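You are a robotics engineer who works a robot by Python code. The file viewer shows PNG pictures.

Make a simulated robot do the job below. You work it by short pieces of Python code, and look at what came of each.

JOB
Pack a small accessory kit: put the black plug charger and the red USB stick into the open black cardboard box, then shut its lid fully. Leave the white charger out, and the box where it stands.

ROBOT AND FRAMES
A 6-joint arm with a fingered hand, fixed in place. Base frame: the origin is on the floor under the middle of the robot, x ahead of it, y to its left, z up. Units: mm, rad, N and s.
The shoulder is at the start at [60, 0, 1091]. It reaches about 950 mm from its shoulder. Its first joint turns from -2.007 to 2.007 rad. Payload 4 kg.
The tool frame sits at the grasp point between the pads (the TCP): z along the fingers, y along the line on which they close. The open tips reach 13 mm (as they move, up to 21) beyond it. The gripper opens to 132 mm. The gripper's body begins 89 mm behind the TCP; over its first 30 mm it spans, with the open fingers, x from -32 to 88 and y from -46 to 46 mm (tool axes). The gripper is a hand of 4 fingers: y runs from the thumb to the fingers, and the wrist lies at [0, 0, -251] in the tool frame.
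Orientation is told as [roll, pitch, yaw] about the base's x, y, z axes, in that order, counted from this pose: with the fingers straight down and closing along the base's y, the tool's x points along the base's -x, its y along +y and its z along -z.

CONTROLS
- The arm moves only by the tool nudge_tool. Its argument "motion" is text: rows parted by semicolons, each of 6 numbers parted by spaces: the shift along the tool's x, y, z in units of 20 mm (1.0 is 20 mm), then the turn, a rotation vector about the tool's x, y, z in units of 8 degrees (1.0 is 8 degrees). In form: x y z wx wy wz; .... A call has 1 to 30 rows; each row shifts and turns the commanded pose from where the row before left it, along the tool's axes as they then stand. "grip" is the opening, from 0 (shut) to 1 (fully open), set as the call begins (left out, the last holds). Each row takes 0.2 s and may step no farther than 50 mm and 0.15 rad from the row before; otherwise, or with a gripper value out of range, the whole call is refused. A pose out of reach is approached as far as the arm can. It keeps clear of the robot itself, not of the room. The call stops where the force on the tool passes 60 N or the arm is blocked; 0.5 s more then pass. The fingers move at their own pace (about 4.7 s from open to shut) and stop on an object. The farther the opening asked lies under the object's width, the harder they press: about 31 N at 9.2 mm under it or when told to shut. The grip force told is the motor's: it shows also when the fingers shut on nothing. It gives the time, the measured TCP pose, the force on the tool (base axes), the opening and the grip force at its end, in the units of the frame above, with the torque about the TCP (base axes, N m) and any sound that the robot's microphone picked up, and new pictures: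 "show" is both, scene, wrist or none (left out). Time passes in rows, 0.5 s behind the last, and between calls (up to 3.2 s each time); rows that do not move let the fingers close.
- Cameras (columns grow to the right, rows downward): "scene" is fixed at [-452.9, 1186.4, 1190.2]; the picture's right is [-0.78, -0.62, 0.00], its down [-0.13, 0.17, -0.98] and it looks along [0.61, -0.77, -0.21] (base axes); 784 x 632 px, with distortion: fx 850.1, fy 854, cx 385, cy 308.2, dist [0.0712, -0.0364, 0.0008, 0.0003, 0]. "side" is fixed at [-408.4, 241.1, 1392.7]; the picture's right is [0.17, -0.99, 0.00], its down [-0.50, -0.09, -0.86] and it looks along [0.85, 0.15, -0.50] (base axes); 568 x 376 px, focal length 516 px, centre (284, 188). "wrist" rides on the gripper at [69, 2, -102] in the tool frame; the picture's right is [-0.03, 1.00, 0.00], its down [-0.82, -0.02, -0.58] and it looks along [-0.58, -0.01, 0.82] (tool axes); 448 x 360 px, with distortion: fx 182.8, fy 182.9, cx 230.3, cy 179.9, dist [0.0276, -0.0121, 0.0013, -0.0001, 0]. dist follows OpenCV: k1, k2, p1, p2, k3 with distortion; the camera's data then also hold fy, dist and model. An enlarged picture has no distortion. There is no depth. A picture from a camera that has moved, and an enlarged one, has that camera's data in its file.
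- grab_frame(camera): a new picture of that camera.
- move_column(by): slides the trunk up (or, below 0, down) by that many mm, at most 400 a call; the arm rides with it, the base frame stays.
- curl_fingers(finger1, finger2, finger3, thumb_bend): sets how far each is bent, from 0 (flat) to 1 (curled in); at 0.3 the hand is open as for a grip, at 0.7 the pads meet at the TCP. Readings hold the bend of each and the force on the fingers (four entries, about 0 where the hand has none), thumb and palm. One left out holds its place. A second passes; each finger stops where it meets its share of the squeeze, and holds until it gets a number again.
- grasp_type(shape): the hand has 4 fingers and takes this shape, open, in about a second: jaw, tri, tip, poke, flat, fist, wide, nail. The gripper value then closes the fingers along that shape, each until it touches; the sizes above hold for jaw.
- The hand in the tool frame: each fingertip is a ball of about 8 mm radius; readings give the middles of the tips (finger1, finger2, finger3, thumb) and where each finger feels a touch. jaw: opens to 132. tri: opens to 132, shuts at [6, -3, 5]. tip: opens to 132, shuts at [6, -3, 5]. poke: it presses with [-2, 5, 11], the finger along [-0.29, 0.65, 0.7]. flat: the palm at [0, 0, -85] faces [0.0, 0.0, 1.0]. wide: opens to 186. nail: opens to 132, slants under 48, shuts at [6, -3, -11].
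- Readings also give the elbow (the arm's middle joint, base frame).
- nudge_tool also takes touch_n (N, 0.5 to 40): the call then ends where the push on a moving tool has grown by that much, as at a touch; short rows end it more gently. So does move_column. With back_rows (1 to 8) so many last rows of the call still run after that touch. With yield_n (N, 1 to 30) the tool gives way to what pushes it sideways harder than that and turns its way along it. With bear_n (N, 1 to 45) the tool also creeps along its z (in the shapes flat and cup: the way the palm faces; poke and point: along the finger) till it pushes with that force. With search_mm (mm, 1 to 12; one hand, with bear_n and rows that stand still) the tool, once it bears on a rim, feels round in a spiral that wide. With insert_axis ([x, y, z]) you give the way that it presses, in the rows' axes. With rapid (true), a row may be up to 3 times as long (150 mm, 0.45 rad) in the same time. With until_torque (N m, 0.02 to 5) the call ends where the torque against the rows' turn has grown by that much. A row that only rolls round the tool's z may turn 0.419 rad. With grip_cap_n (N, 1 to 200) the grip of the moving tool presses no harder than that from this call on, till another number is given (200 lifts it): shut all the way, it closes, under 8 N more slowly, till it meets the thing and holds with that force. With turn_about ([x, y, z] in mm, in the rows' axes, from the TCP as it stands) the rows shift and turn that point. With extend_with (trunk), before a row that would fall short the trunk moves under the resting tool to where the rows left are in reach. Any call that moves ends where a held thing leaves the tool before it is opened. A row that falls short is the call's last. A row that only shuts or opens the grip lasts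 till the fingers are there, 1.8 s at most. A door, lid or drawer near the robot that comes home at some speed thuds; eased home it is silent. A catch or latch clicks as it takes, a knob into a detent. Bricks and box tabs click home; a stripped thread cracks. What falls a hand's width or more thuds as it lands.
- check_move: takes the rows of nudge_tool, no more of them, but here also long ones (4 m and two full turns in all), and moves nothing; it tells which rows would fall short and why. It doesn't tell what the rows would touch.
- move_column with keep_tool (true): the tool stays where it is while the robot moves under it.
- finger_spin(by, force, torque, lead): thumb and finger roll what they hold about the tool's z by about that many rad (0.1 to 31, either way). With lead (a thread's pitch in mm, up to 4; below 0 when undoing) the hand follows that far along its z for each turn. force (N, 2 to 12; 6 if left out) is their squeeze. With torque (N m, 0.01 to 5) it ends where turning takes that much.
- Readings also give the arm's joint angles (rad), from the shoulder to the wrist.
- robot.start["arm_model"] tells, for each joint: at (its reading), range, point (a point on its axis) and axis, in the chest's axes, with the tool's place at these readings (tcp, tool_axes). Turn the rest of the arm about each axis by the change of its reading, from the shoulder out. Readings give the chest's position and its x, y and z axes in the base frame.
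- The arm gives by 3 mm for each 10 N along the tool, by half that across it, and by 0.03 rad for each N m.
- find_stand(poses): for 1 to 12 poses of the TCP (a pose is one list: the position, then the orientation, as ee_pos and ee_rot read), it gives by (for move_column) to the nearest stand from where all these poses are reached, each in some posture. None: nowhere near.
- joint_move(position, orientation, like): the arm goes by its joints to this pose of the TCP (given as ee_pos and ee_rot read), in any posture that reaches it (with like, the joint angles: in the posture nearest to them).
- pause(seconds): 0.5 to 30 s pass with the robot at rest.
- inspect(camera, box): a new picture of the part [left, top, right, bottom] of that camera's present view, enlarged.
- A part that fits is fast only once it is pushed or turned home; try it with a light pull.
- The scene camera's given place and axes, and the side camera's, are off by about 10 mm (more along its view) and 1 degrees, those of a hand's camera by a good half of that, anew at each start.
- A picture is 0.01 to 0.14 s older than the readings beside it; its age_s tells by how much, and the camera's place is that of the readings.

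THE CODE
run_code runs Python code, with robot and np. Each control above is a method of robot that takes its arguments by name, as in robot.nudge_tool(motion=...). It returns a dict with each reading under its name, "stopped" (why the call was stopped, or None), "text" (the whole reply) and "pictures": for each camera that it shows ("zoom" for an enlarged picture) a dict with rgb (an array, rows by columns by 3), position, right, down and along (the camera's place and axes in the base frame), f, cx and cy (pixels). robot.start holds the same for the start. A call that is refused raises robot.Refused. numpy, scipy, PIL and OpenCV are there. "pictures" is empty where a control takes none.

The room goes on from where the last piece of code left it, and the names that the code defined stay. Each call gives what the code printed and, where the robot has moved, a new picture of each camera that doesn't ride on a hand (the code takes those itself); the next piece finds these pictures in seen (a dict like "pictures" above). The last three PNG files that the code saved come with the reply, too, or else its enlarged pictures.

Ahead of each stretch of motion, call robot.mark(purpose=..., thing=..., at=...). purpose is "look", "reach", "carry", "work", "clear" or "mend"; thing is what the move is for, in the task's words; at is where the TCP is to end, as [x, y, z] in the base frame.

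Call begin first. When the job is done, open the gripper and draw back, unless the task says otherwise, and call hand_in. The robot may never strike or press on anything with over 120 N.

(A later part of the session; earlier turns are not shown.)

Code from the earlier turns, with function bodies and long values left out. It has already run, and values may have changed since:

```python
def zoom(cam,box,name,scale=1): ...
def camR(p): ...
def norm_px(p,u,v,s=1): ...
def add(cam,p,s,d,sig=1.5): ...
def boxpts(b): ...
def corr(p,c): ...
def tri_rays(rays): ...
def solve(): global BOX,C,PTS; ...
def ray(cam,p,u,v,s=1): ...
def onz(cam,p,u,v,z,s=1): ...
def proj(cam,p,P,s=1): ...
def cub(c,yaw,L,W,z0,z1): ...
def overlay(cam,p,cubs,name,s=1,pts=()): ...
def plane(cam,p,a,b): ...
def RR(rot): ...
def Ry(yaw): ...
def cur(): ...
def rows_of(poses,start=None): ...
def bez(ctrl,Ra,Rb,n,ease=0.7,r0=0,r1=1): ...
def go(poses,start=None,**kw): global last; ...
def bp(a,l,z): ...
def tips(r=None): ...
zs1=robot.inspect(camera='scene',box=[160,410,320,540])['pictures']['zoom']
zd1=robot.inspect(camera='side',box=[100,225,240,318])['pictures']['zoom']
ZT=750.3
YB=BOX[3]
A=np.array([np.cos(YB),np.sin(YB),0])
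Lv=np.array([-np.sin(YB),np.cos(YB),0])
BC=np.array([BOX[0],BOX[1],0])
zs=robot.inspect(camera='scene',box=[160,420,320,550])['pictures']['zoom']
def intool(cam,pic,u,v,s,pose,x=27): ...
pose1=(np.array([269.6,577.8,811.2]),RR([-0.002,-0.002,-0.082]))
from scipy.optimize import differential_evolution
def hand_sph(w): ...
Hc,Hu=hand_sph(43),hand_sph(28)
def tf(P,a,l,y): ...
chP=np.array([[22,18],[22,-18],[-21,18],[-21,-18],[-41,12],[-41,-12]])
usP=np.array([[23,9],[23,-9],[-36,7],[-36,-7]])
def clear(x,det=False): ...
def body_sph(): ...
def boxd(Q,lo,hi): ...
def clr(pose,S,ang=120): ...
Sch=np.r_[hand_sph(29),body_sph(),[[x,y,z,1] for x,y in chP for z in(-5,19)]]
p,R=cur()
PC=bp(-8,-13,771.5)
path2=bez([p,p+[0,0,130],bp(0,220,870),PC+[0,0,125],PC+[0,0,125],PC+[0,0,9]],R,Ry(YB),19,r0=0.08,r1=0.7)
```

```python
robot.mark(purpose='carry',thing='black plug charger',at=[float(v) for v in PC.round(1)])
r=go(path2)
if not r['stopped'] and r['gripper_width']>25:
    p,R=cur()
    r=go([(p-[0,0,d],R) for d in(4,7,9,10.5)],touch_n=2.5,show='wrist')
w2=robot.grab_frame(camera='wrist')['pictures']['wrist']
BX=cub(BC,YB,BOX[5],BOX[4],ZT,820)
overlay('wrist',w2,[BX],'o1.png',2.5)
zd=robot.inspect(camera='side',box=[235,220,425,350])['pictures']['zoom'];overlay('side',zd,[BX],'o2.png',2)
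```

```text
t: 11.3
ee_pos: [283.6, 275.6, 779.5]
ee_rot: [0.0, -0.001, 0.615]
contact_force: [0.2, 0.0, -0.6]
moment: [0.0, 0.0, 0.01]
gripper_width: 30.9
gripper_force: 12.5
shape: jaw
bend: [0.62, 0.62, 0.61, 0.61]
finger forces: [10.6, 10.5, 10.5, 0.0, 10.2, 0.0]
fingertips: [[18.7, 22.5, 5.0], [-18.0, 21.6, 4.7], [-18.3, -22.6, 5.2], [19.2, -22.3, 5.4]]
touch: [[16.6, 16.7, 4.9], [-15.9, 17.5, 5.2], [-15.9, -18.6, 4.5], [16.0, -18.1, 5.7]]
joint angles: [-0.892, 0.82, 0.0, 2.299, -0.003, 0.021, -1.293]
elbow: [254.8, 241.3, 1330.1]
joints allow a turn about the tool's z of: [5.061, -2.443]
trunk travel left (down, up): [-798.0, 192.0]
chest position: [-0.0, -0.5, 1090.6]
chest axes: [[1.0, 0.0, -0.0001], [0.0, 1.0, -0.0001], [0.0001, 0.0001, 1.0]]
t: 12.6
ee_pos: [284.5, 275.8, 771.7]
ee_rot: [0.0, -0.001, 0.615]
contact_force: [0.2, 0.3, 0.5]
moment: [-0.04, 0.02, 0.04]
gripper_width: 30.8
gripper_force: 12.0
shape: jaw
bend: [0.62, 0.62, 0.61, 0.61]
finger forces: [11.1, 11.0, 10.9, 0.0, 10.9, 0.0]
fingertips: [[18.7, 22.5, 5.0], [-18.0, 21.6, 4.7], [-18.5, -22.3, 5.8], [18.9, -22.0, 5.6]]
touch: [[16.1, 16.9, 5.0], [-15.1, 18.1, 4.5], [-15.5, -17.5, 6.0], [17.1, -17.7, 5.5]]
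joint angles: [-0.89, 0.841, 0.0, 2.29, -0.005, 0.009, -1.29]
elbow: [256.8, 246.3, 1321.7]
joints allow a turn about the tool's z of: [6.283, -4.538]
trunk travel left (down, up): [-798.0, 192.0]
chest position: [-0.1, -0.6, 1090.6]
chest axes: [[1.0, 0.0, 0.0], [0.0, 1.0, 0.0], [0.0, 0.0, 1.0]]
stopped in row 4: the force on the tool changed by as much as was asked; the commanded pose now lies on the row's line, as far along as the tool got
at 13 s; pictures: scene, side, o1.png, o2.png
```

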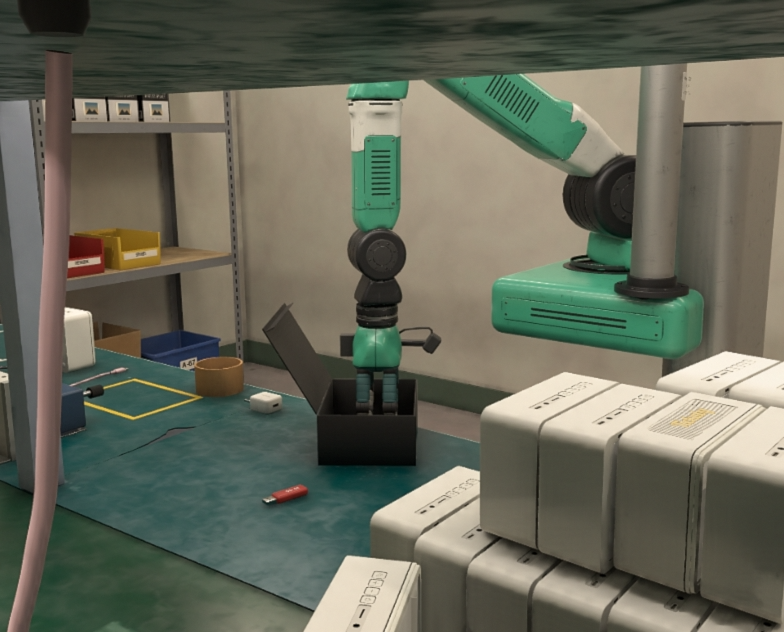

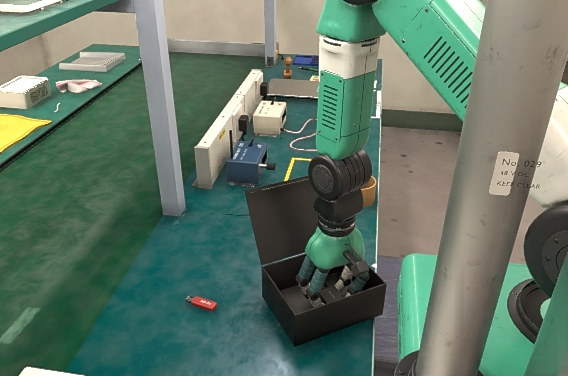

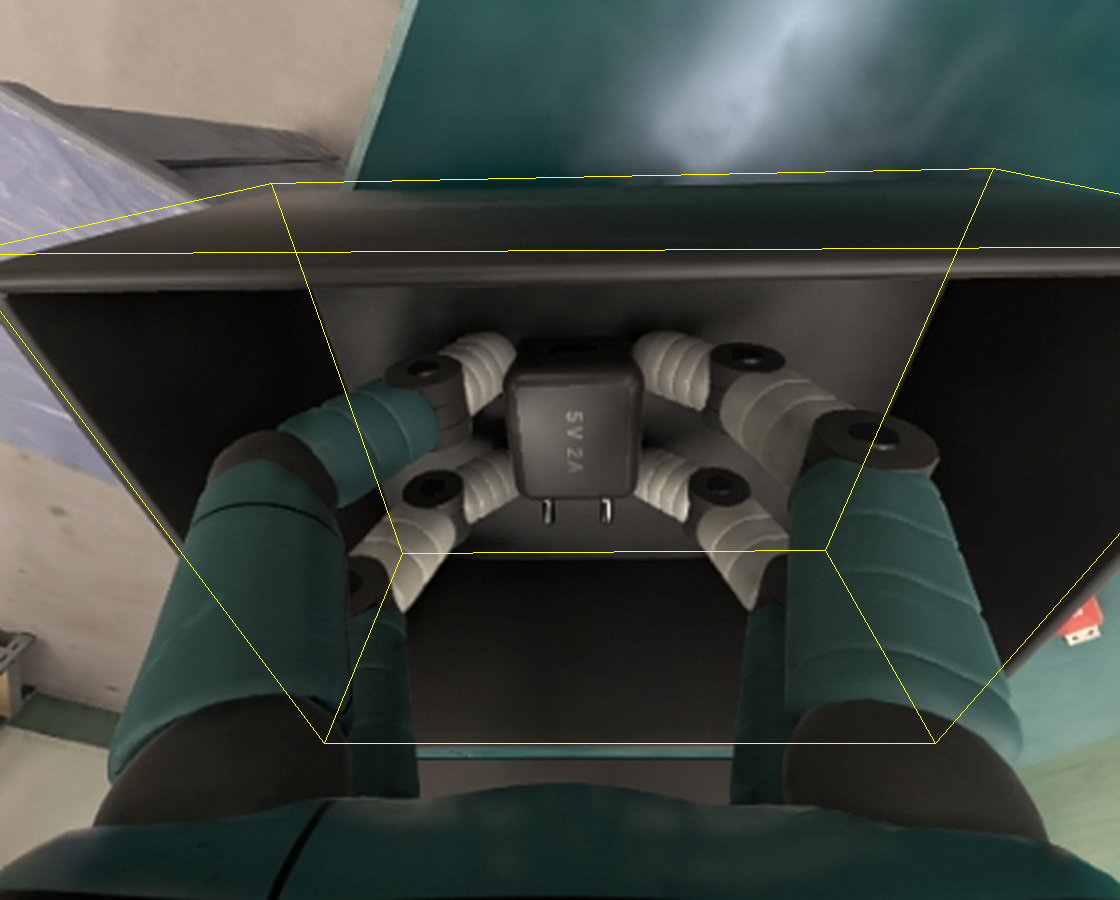

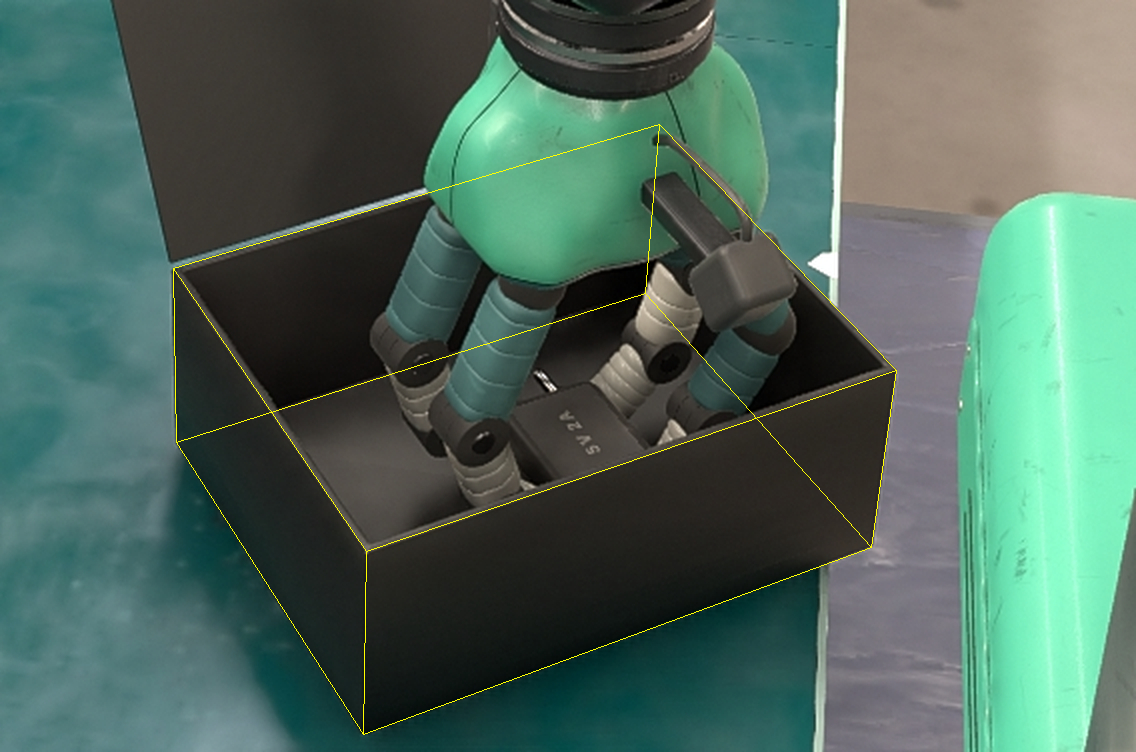

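```python
zs2=robot.inspect(camera='scene',box=[300,350,440,470])['pictures']['zoom'];pose2=cur()
p,R=cur()
overlay('scene',zs2,[BX],'o1.png',1.5,[p+R@np.array([sx,48,-41.7]) for sx in(18,-18)])
US=cub((247.5,497.6),1.344,44,17.5,ZT,759)
zd=robot.inspect(camera='side',box=[140,260,235,323])['pictures']['zoom'];overlay('side',zd,[US],'o2.png',2)
zs=robot.inspect(camera='scene',box=[220,440,350,545])['pictures']['zoom'];overlay('scene',zs,[US],'o3.png',1.5)
YU=1.344;hovU=np.array([247.5,497.6,795])
path3=bez([p,p+[0,0,125],p+[0,0,125],bp(-10,130,875),hovU+[0,0,85],hovU],R,Ry(YU),16,r0=0.3,r1=0.95)
So=np.r_[hand_sph(42),body_sph(),[[-50,0,-110,4]]]
for q in path3:print(q[0].round(0),*clr(q,So))
print(robot.check_move(motion=rows_of(path3))['text'])
```

```text
[284. 276. 781.] 7.7 47.1
[284. 276. 794.] 11.3 47.1
[284. 276. 813.] 16.4 47.0
[283. 278. 835.] 26.9 47.6
[279. 285. 859.] 39.5 55.1
[269. 305. 875.] 51.4 59.9
[258. 332. 881.] 45.7 54.2
[249. 362. 880.] 46.7 43.1
[243. 392. 876.] 40.6 28.6
[240. 421. 869.] 35.4 17.3
[239. 447. 860.] 37.9 24.3
[241. 470. 848.] 44.1 27.4
[244. 486. 833.] 50.9 32.5
[246. 494. 817.] 56.5 40.6
[247. 497. 804.] 59.1 45.6
[248. 498. 795.] 59.2 45.9
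every row is in reach
fingertips at the last pose, as now bent (base frame): [[221.0, 486.0, 790.0], [229.0, 521.0, 790.0], [272.0, 511.0, 790.0], [264.0, 475.0, 790.0]]
at 13 s; pictures: scene, side, o1.png, o2.png, o3.png
```

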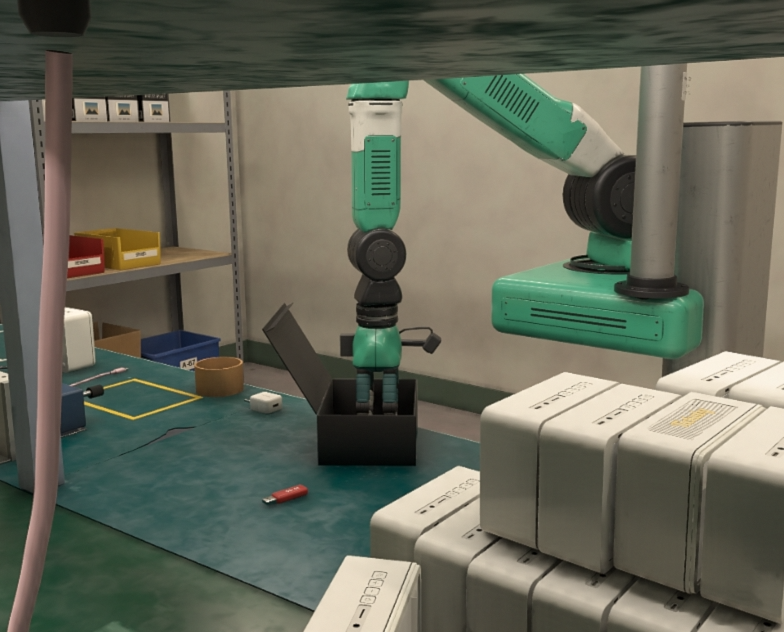

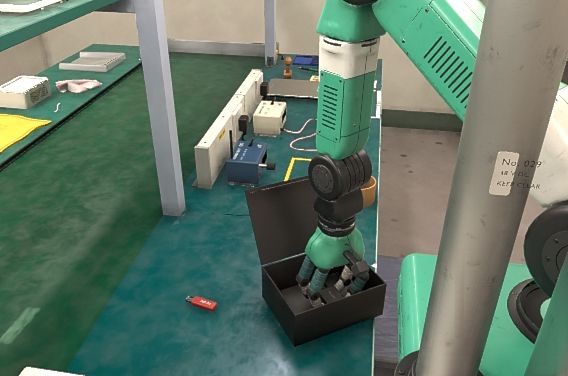

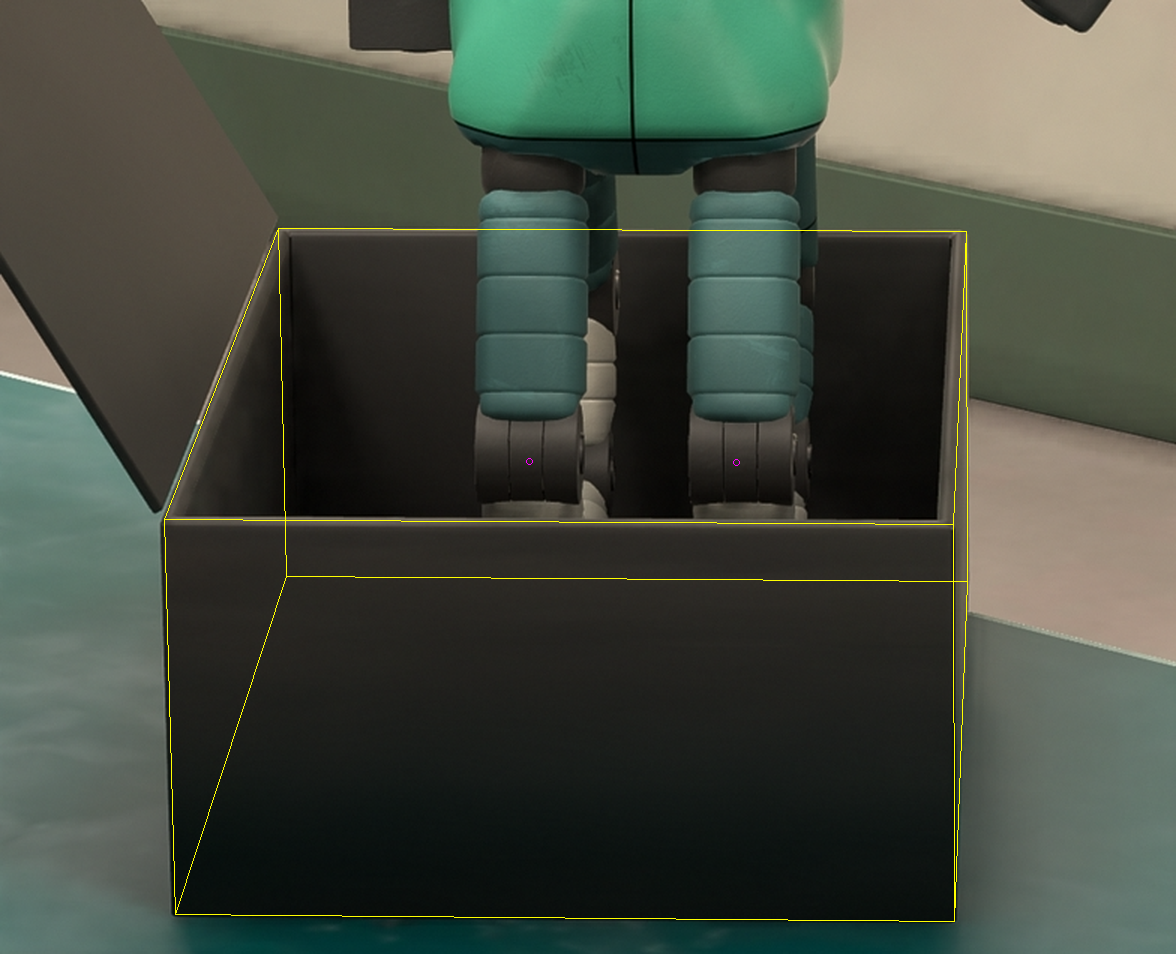

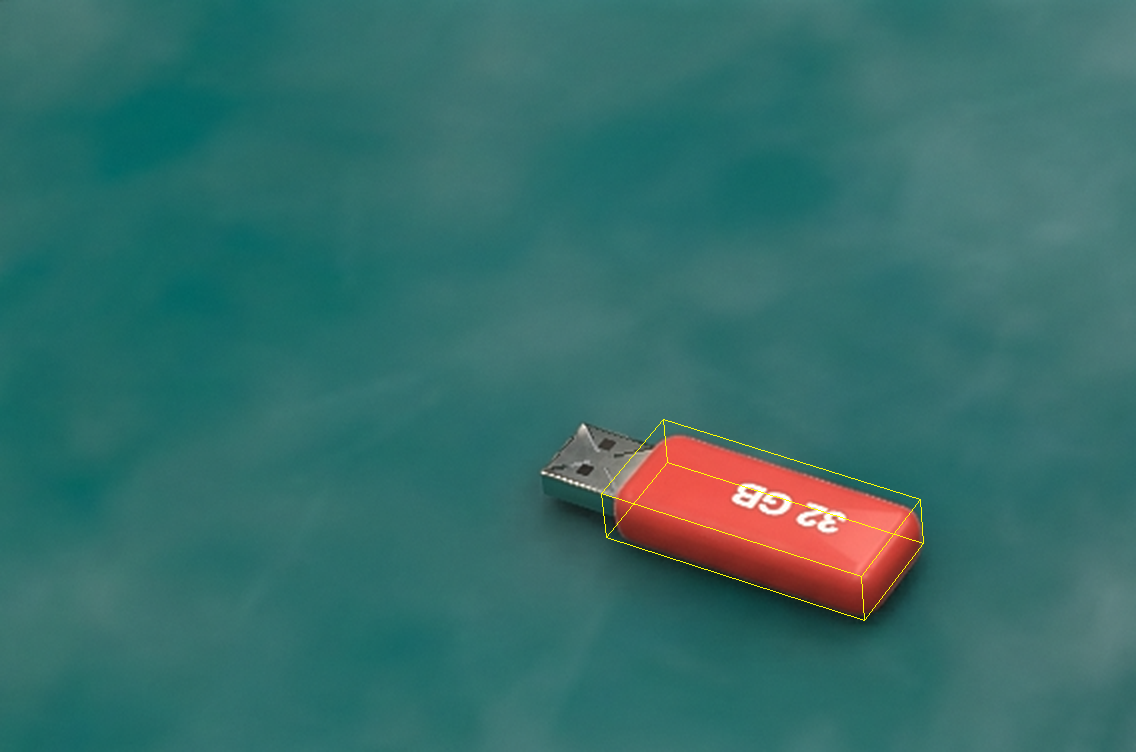

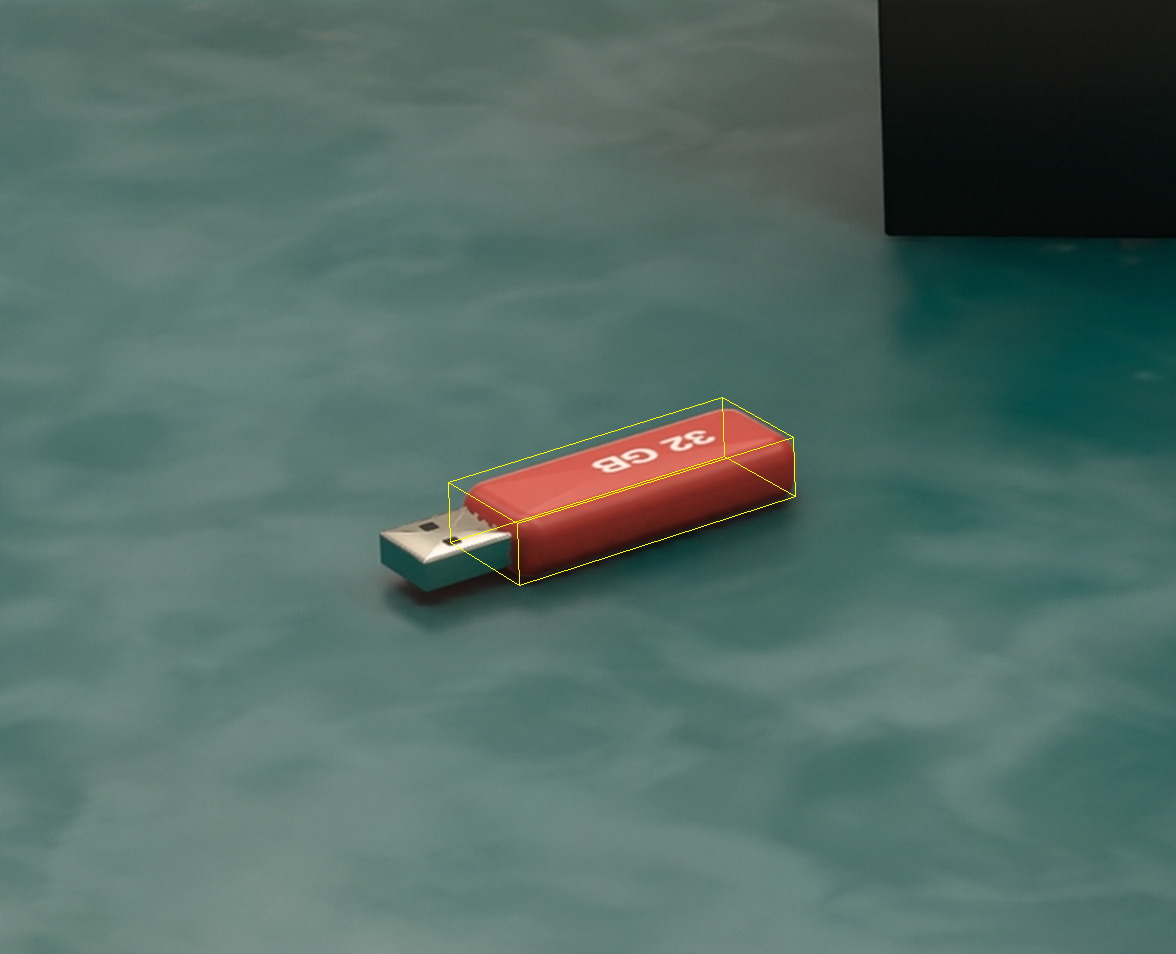

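```python
robot.mark(purpose='clear',thing='black plug charger',at=[284.5,275.8,771.7])
r=go([cur()],grip=0.32)
if r['gripper_width']>39:
    p,R=cur();hovU=np.array([247.0,496.9,783])
    robot.mark(purpose='reach',thing='red USB stick',at=[247.0,496.9,764])
    path3=bez([p,p+[0,0,125],p+[0,0,125],bp(-20,130,875),hovU+[-8,0,100],hovU],R,Ry(YU),17,r0=0.3,r1=0.9)
    r=go(path3)
zw=robot.inspect(camera='wrist',box=[130,70,330,230])['pictures']['zoom']
US=cub((247.0,496.9),1.344,44,17.5,ZT,759)
overlay('wrist',zw,[US],'o1.png',2,tips())
zs=robot.inspect(camera='scene',box=[220,420,350,525])['pictures']['zoom'];overlay('scene',zs,[US],'o2.png',1.5,tips())
zd=robot.inspect(camera='side',box=[140,240,265,323])['pictures']['zoom'];overlay('side',zd,[US],'o3.png',2,tips())
```

```text
t: 13.8
ee_pos: [284.5, 275.9, 771.4]
ee_rot: [0.0, -0.001, 0.615]
contact_force: [0.5, -0.2, 0.0]
mean force: [-0.03, 0.03, 0.51]
moment: [0.0, 0.0, -0.01]
gripper_width: 41.4
gripper_force: 0.0
shape: jaw
bend: [0.58, 0.58, 0.57, 0.57]
finger forces: [0.1, 0.0, 0.0, 0.0, 0.1, 0.1]
fingertips: [[17.7, 28.7, 4.3], [-18.6, 29.3, 4.4], [-18.6, -28.4, 4.7], [18.6, -27.4, 5.6]]
joint angles: [-0.89, 0.843, 0.0, 2.292, -0.005, 0.005, -1.292]
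elbow: [260.9, 245.1, 1323.1]
joints allow a turn about the tool's z of: [6.283, -4.538]
trunk travel left (down, up): [-798.0, 192.0]
chest position: [-0.1, -0.6, 1090.6]
chest axes: [[1.0, 0.0, 0.0], [0.0, 1.0, 0.0], [0.0, 0.0, 1.0]]
t: 17.6
ee_pos: [246.8, 497.9, 783.7]
ee_rot: [0.002, 0.003, 1.344]
contact_force: [0.4, 0.1, -0.2]
moment: [0.01, 0.05, 0.03]
gripper_width: 42.8
gripper_force: 0.2
shape: jaw
bend: [0.57, 0.57, 0.57, 0.57]
finger forces: [0.1, 0.1, 0.0, 0.0, 0.1, 0.0]
fingertips: [[17.7, 28.7, 4.3], [-18.6, 29.3, 4.4], [-18.6, -28.4, 4.7], [18.5, -29.9, 5.1]]
joint angles: [-1.211, 0.991, 0.0, 1.616, 0.003, 0.536, -1.707]
elbow: [184.4, 322.9, 1273.8]
joints allow a turn about the tool's z of: [4.712, -1.222]
trunk travel left (down, up): [-798.0, 192.0]
chest position: [-0.2, -0.7, 1090.6]
chest axes: [[1.0, 0.0, 0.0001], [0.0, 1.0, 0.0001], [-0.0001, -0.0001, 1.0]]
at 18 s; pictures: scene, side, o1.png, o2.png, o3.png
```

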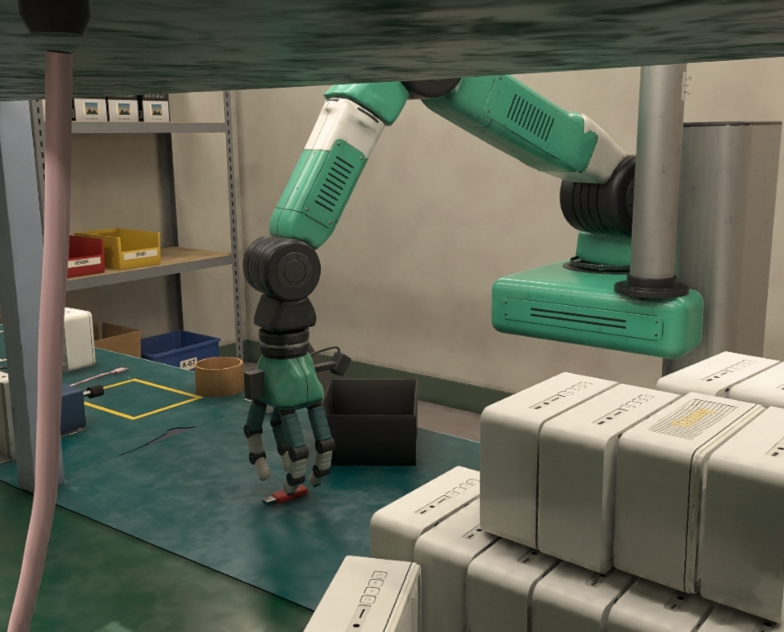

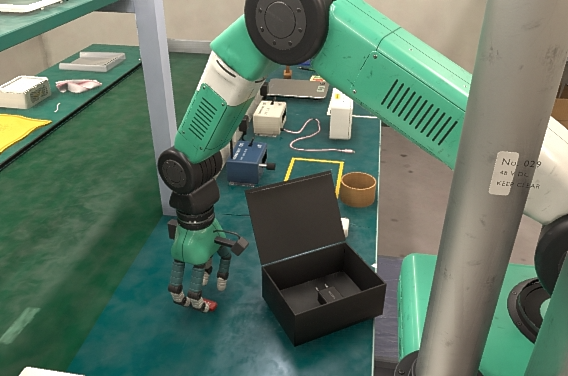

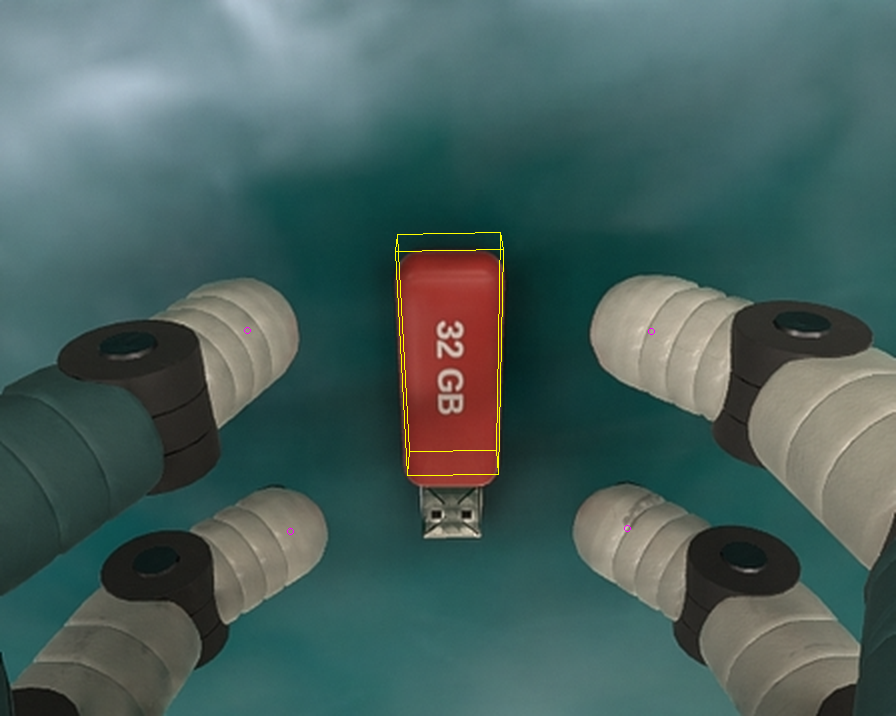

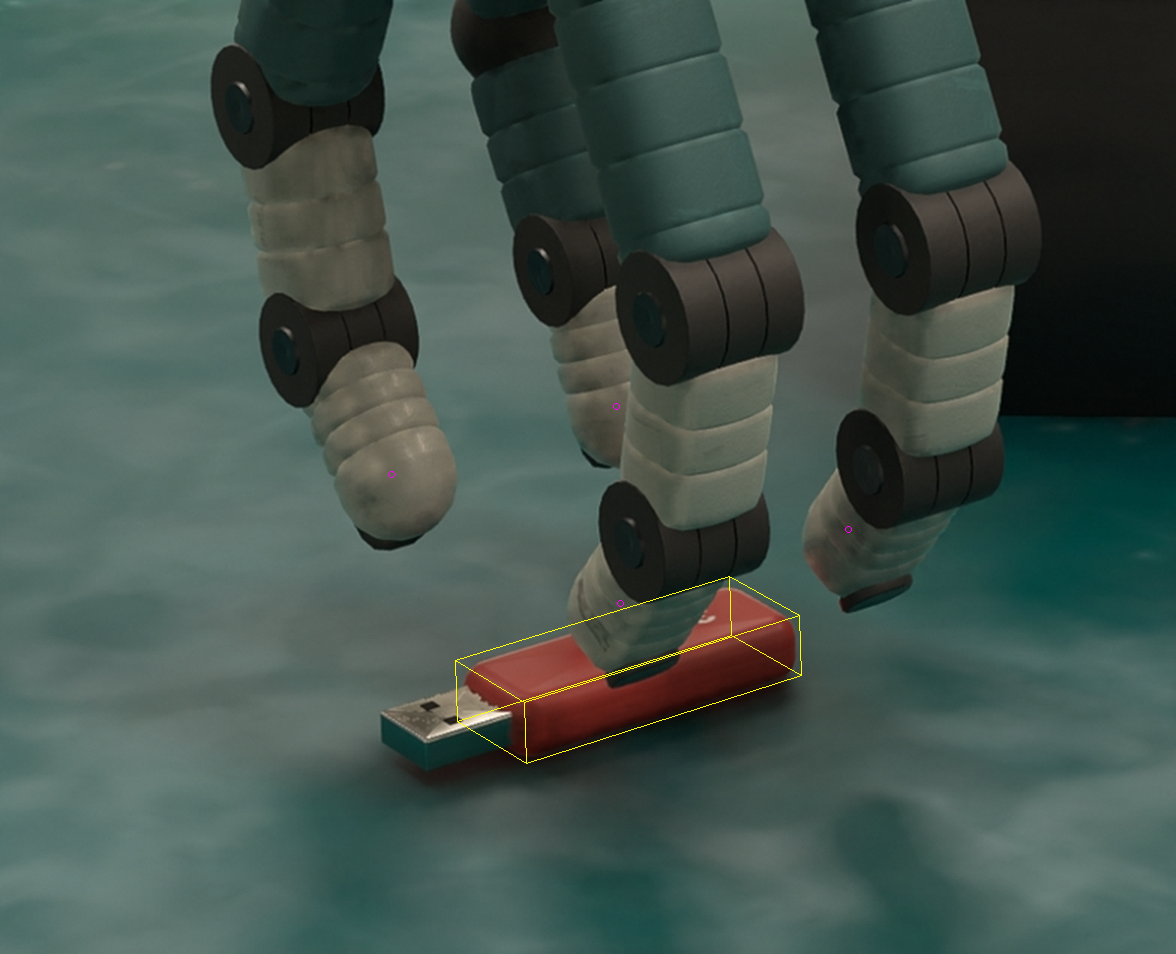

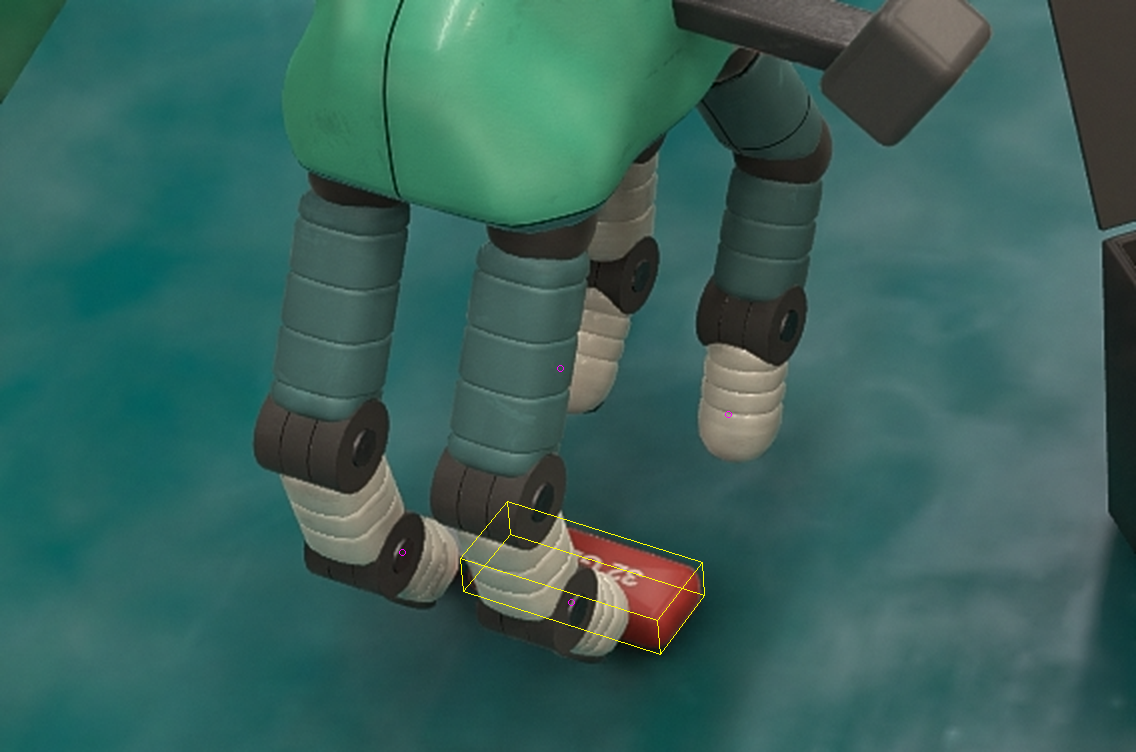

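```python
robot.mark(purpose='reach',thing='red USB stick',at=[247.0,498.8,764])
p,R=cur();q=np.array([246.9,498.8,0])
r=go([(q+[0,0,z],Ry(YU)) for z in(778.7,773.7,769.5,766.5,764.5,763,761.5,760.5)],grip=0.2,touch_n=2.5)
r=go([cur()]*2,grip=0.0,grip_cap_n=8)
zw=robot.inspect(camera='wrist',box=[130,80,330,240])['pictures']['zoom'];overlay('wrist',zw,[],'o1.png',2)
zs=robot.inspect(camera='scene',box=[220,420,350,525])['pictures']['zoom'];overlay('scene',zs,[],'o2.png',1.5)
zd=robot.inspect(camera='side',box=[245,235,415,350])['pictures']['zoom']
CHb=cub(np.array([284.5,275.8,0])+0*A,YB,42,35,752.8,776.2)
overlay('side',zd,[CHb],'o3.png',2)
```

```text
t: 19.4
ee_pos: [245.5, 497.6, 763.9]
ee_rot: [-0.003, -0.006, 1.343]
contact_force: [0.5, 0.1, 0.4]
moment: [0.02, 0.04, 0.05]
gripper_width: 26.0
gripper_force: 0.0
shape: jaw
bend: [0.62, 0.62, 0.62, 0.62]
finger forces: [0.4, 0.1, 0.1, 0.0, 0.0, 0.0]
fingertips: [[18.5, 20.9, 3.7], [-17.7, 21.1, 4.8], [-17.6, -20.9, 4.9], [19.6, -20.7, 6.0]]
joint angles: [-1.215, 1.028, 0.0, 1.609, -0.005, 0.499, -1.695]
elbow: [185.5, 329.2, 1260.9]
joints allow a turn about the tool's z of: [4.712, -1.222]
trunk travel left (down, up): [-798.0, 192.0]
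chest position: [-0.1, -0.7, 1090.6]
chest axes: [[1.0, 0.0, 0.0], [0.0, 1.0, 0.0001], [0.0, -0.0001, 1.0]]
stopped in row 6: the force on the tool changed by as much as was asked; the commanded pose now lies on the row's line, as far along as the tool got
t: 20.8
ee_pos: [245.5, 497.4, 763.6]
ee_rot: [-0.003, -0.006, 1.343]
contact_force: [0.2, -0.1, 0.7]
mean force: [-0.24, -0.12, 0.62]
moment: [-0.01, 0.04, -0.02]
gripper_width: 14.1
gripper_force: 8.2
shape: jaw
bend: [0.66, 0.66, 0.66, 0.66]
finger forces: [7.2, 6.7, 6.4, 0.1, 7.5, 0.0]
fingertips: [[17.9, 16.6, 4.3], [-17.7, 14.9, 5.8], [-17.9, -14.5, 5.1], [17.8, -14.2, 5.2]]
touch: [[18.8, 9.9, 4.9], [-17.3, 8.5, 5.7], [-19.1, -8.7, 5.0], [18.4, -7.6, 5.7]]
joint angles: [-1.215, 1.028, 0.0, 1.611, -0.005, 0.497, -1.695]
elbow: [185.5, 329.2, 1260.9]
joints allow a turn about the tool's z of: [4.712, -1.222]
trunk travel left (down, up): [-798.0, 192.0]
chest position: [-0.1, -0.6, 1090.6]
chest axes: [[1.0, 0.0, 0.0], [0.0, 1.0, 0.0], [0.0, 0.0, 1.0]]
at 21 s; pictures: scene, side, o1.png, o2.png, o3.png
```

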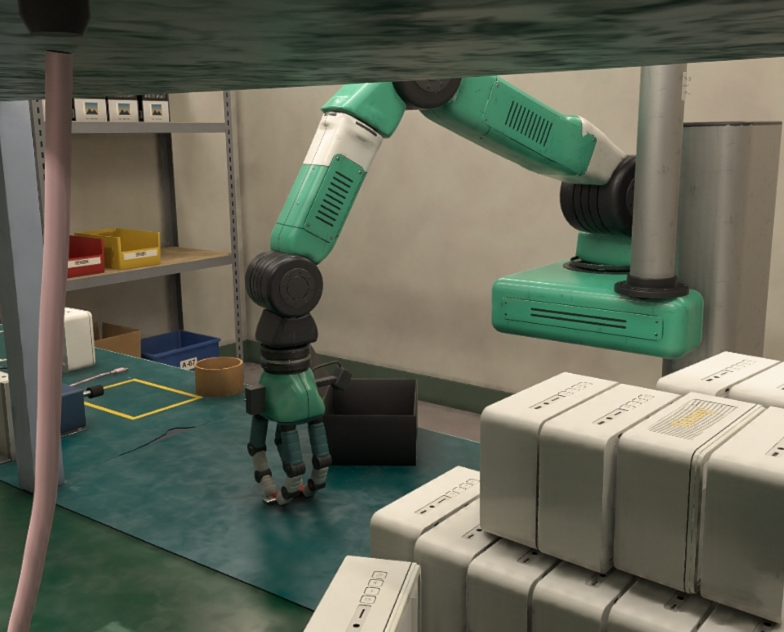

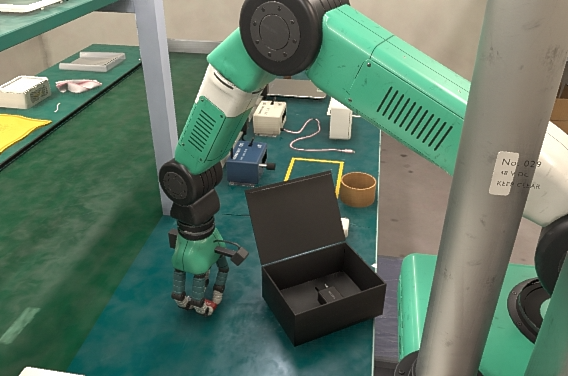

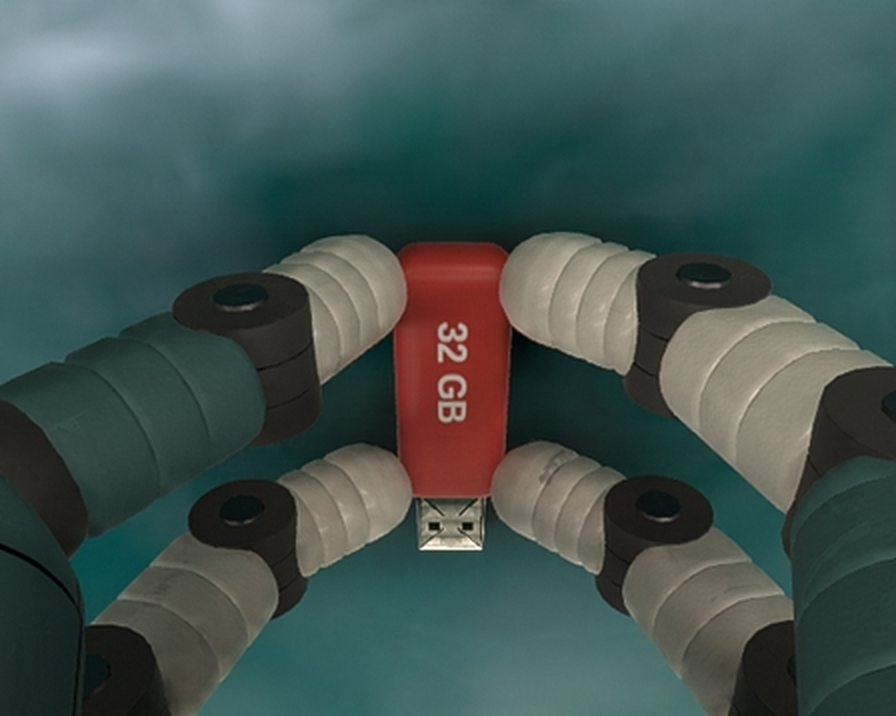

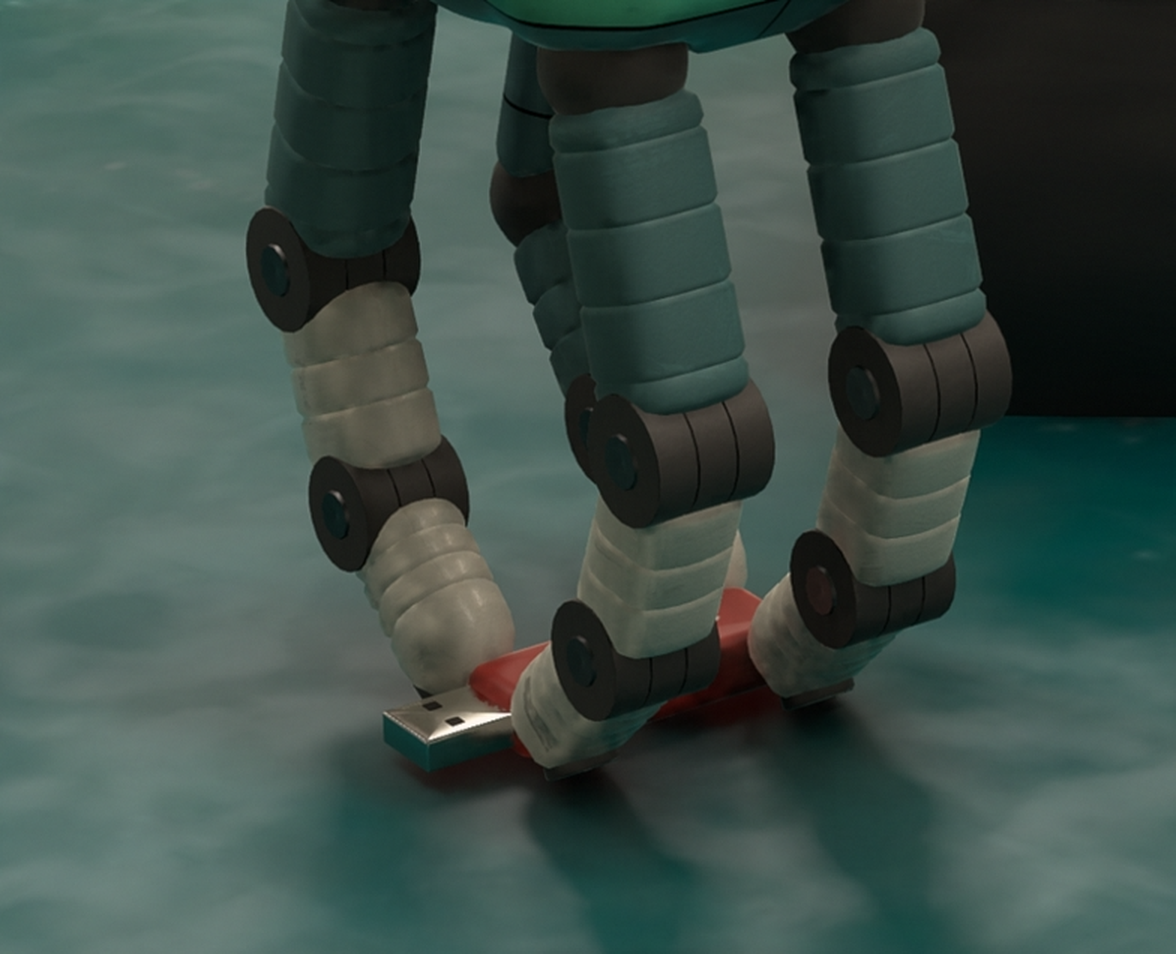

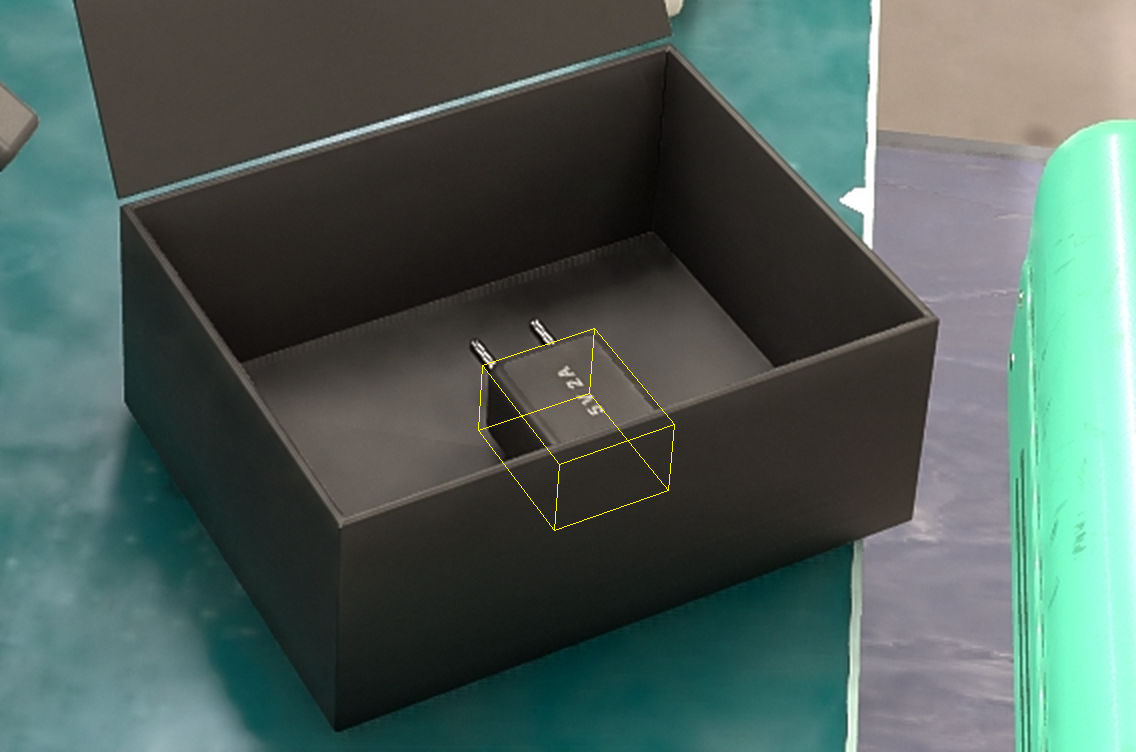

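```python
p,R=cur();PU=bp(0.7,39.5,766.2);YP=YB+np.pi/2
Su=np.r_[hand_sph(15),body_sph(),[[-50,0,-110,4]],[[x,y,z,1] for x,y in usP for z in(5,13)]]
path4=bez([p,p+[0,0,120],bp(-5,170,860),PU+[0,0,120]-8*A,PU+[0,0,110],PU+[0,0,9]],R,Ry(YP),17,r0=0.1,r1=0.65)
for q in path4:print(q[0].round(0),*clr(q,Su))
print(robot.check_move(motion=rows_of(path4))['text'])
```

```text
[245. 497. 771.] 57.3 46.3
[245. 497. 782.] 58.8 46.2
[243. 495. 797.] 58.8 46.8
[240. 490. 814.] 59.4 47.8
[236. 480. 831.] 57.1 44.2
[230. 464. 847.] 54.0 40.0
[227. 442. 858.] 47.3 37.1
[227. 418. 865.] 38.7 34.5
[231. 392. 869.] 33.9 37.7
[238. 367. 868.] 35.0 42.6
[247. 346. 862.] 26.8 43.0
[256. 332. 846.] 12.1 36.2
[260. 327. 826.] 4.2 26.3
[261. 326. 809.] 6.0 20.0
[262. 325. 794.] 6.4 14.8
[262. 325. 783.] 6.5 11.2
[262. 325. 775.] 6.5 12.0
every row is in reach
fingertips at the last pose, as now bent (base frame): [[260.0, 303.0, 772.0], [240.0, 333.0, 772.0], [264.0, 350.0, 772.0], [285.0, 320.0, 772.0]]
at 21 s; pictures: scene, side
```

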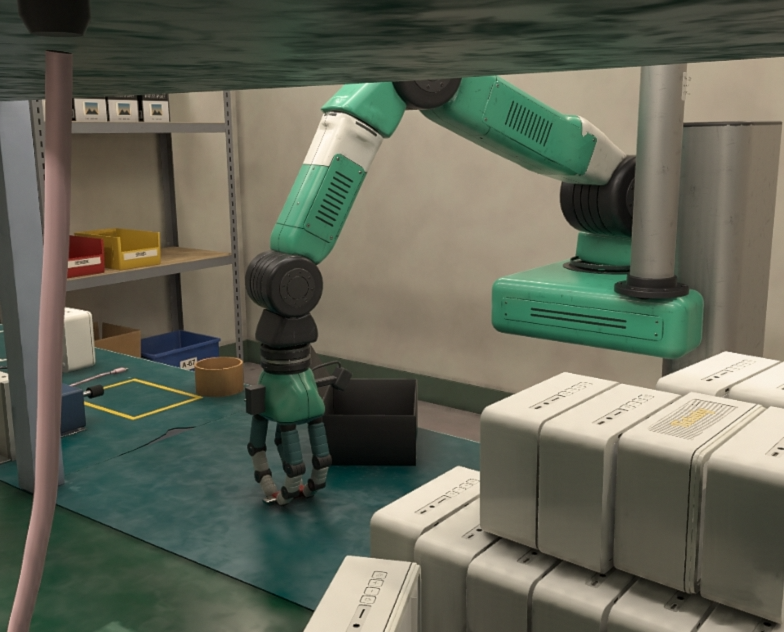

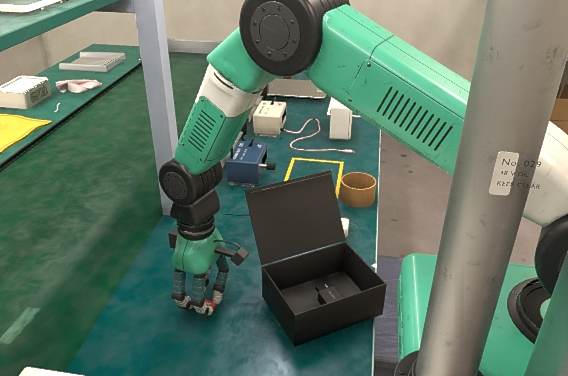

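```python
path4=bez([p,p+[0,0,120],bp(-5,170,860),PU+[0,0,120]-8*A-12*Lv,PU+[0,0,105]-20*Lv,PU+[0,0,9]+0.7*Lv],R,Ry(YP),18,r0=0.1,r1=0.65)
print([(int(q[0][2]),round(float((q[0]-BC)@Lv)),float(clr(q,Su)[0])) for q in path4[9:]])
robot.mark(purpose='carry',thing='red USB stick',at=[float(v) for v in PU.round(1)])
r=go(path4,start=(p+[0.6,0.5,0],Ry(YU)))
if not r['stopped'] and r['gripper_width']>11:
    p,R=cur()
    r=go([(p-[0,0,d],R) for d in(4,7,9,10.5,12)],touch_n=2.5)
w2=robot.grab_frame(camera='wrist')['pictures']['wrist']
overlay('wrist',w2,[],'o1.png',2.5)
zs=robot.inspect(camera='scene',box=[300,350,440,470])['pictures']['zoom'];overlay('scene',zs,[BX],'o2.png',1)
```

```text
[(868, 95, 33.2), (865, 72, 31.1), (858, 50, 24.0), (841, 37, 12.6), (822, 33, 12.6), (806, 35, 11.5), (792, 37, 9.3), (782, 39, 7.3), (775, 40, 5.8)]
t: 24.8
ee_pos: [262.7, 327.5, 775.7]
ee_rot: [0.001, -0.001, 2.186]
contact_force: [0.3, -0.6, 0.0]
moment: [-0.02, 0.0, 0.0]
gripper_width: 14.1
gripper_force: 7.9
shape: jaw
bend: [0.66, 0.66, 0.66, 0.66]
finger forces: [7.2, 6.6, 6.4, 0.0, 7.5, 0.1]
fingertips: [[17.9, 16.6, 4.3], [-17.7, 14.9, 5.8], [-17.9, -14.5, 5.1], [18.6, -12.5, 5.7]]
touch: [[19.3, 10.4, 4.7], [-18.2, 9.2, 5.8], [-19.0, -8.3, 4.6], [17.7, -8.0, 5.3]]
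joint angles: [-1.019, 0.846, 0.0, 2.194, 0.002, 0.103, -2.74]
elbow: [226.5, 270.4, 1323.0]
joints allow a turn about the tool's z of: [5.76, -0.349]
trunk travel left (down, up): [-798.0, 192.0]
chest position: [-0.0, -0.5, 1090.6]
chest axes: [[1.0, 0.0, -0.0001], [0.0, 1.0, -0.0001], [0.0001, 0.0001, 1.0]]
t: 26.3
ee_pos: [262.2, 326.7, 767.7]
ee_rot: [-0.001, -0.001, 2.186]
contact_force: [0.4, 0.7, 0.9]
moment: [0.0, 0.03, 0.01]
gripper_width: 13.3
gripper_force: 7.9
shape: jaw
bend: [0.66, 0.66, 0.66, 0.66]
finger forces: [7.3, 6.8, 6.7, 0.1, 8.2, 0.0]
fingertips: [[17.6, 14.9, 4.1], [-17.7, 14.9, 5.8], [-18.0, -14.5, 5.4], [18.5, -13.4, 5.7]]
touch: [[19.0, 10.1, 4.1], [-18.7, 8.2, 5.3], [-18.9, -9.7, 4.6], [17.9, -8.7, 6.0]]
joint angles: [-1.018, 0.866, 0.0, 2.19, 0.003, 0.086, -2.742]
elbow: [229.1, 274.0, 1315.0]
joints allow a turn about the tool's z of: [5.76, -0.349]
trunk travel left (down, up): [-798.0, 192.0]
chest position: [-0.1, -0.6, 1090.6]
chest axes: [[1.0, 0.0, 0.0], [0.0, 1.0, 0.0], [0.0, 0.0, 1.0]]
stopped in row 5: the force on the tool changed by as much as was asked; the commanded pose now lies on the row's line, as far along as the tool got
at 26 s; pictures: scene, side, o1.png, o2.png
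```

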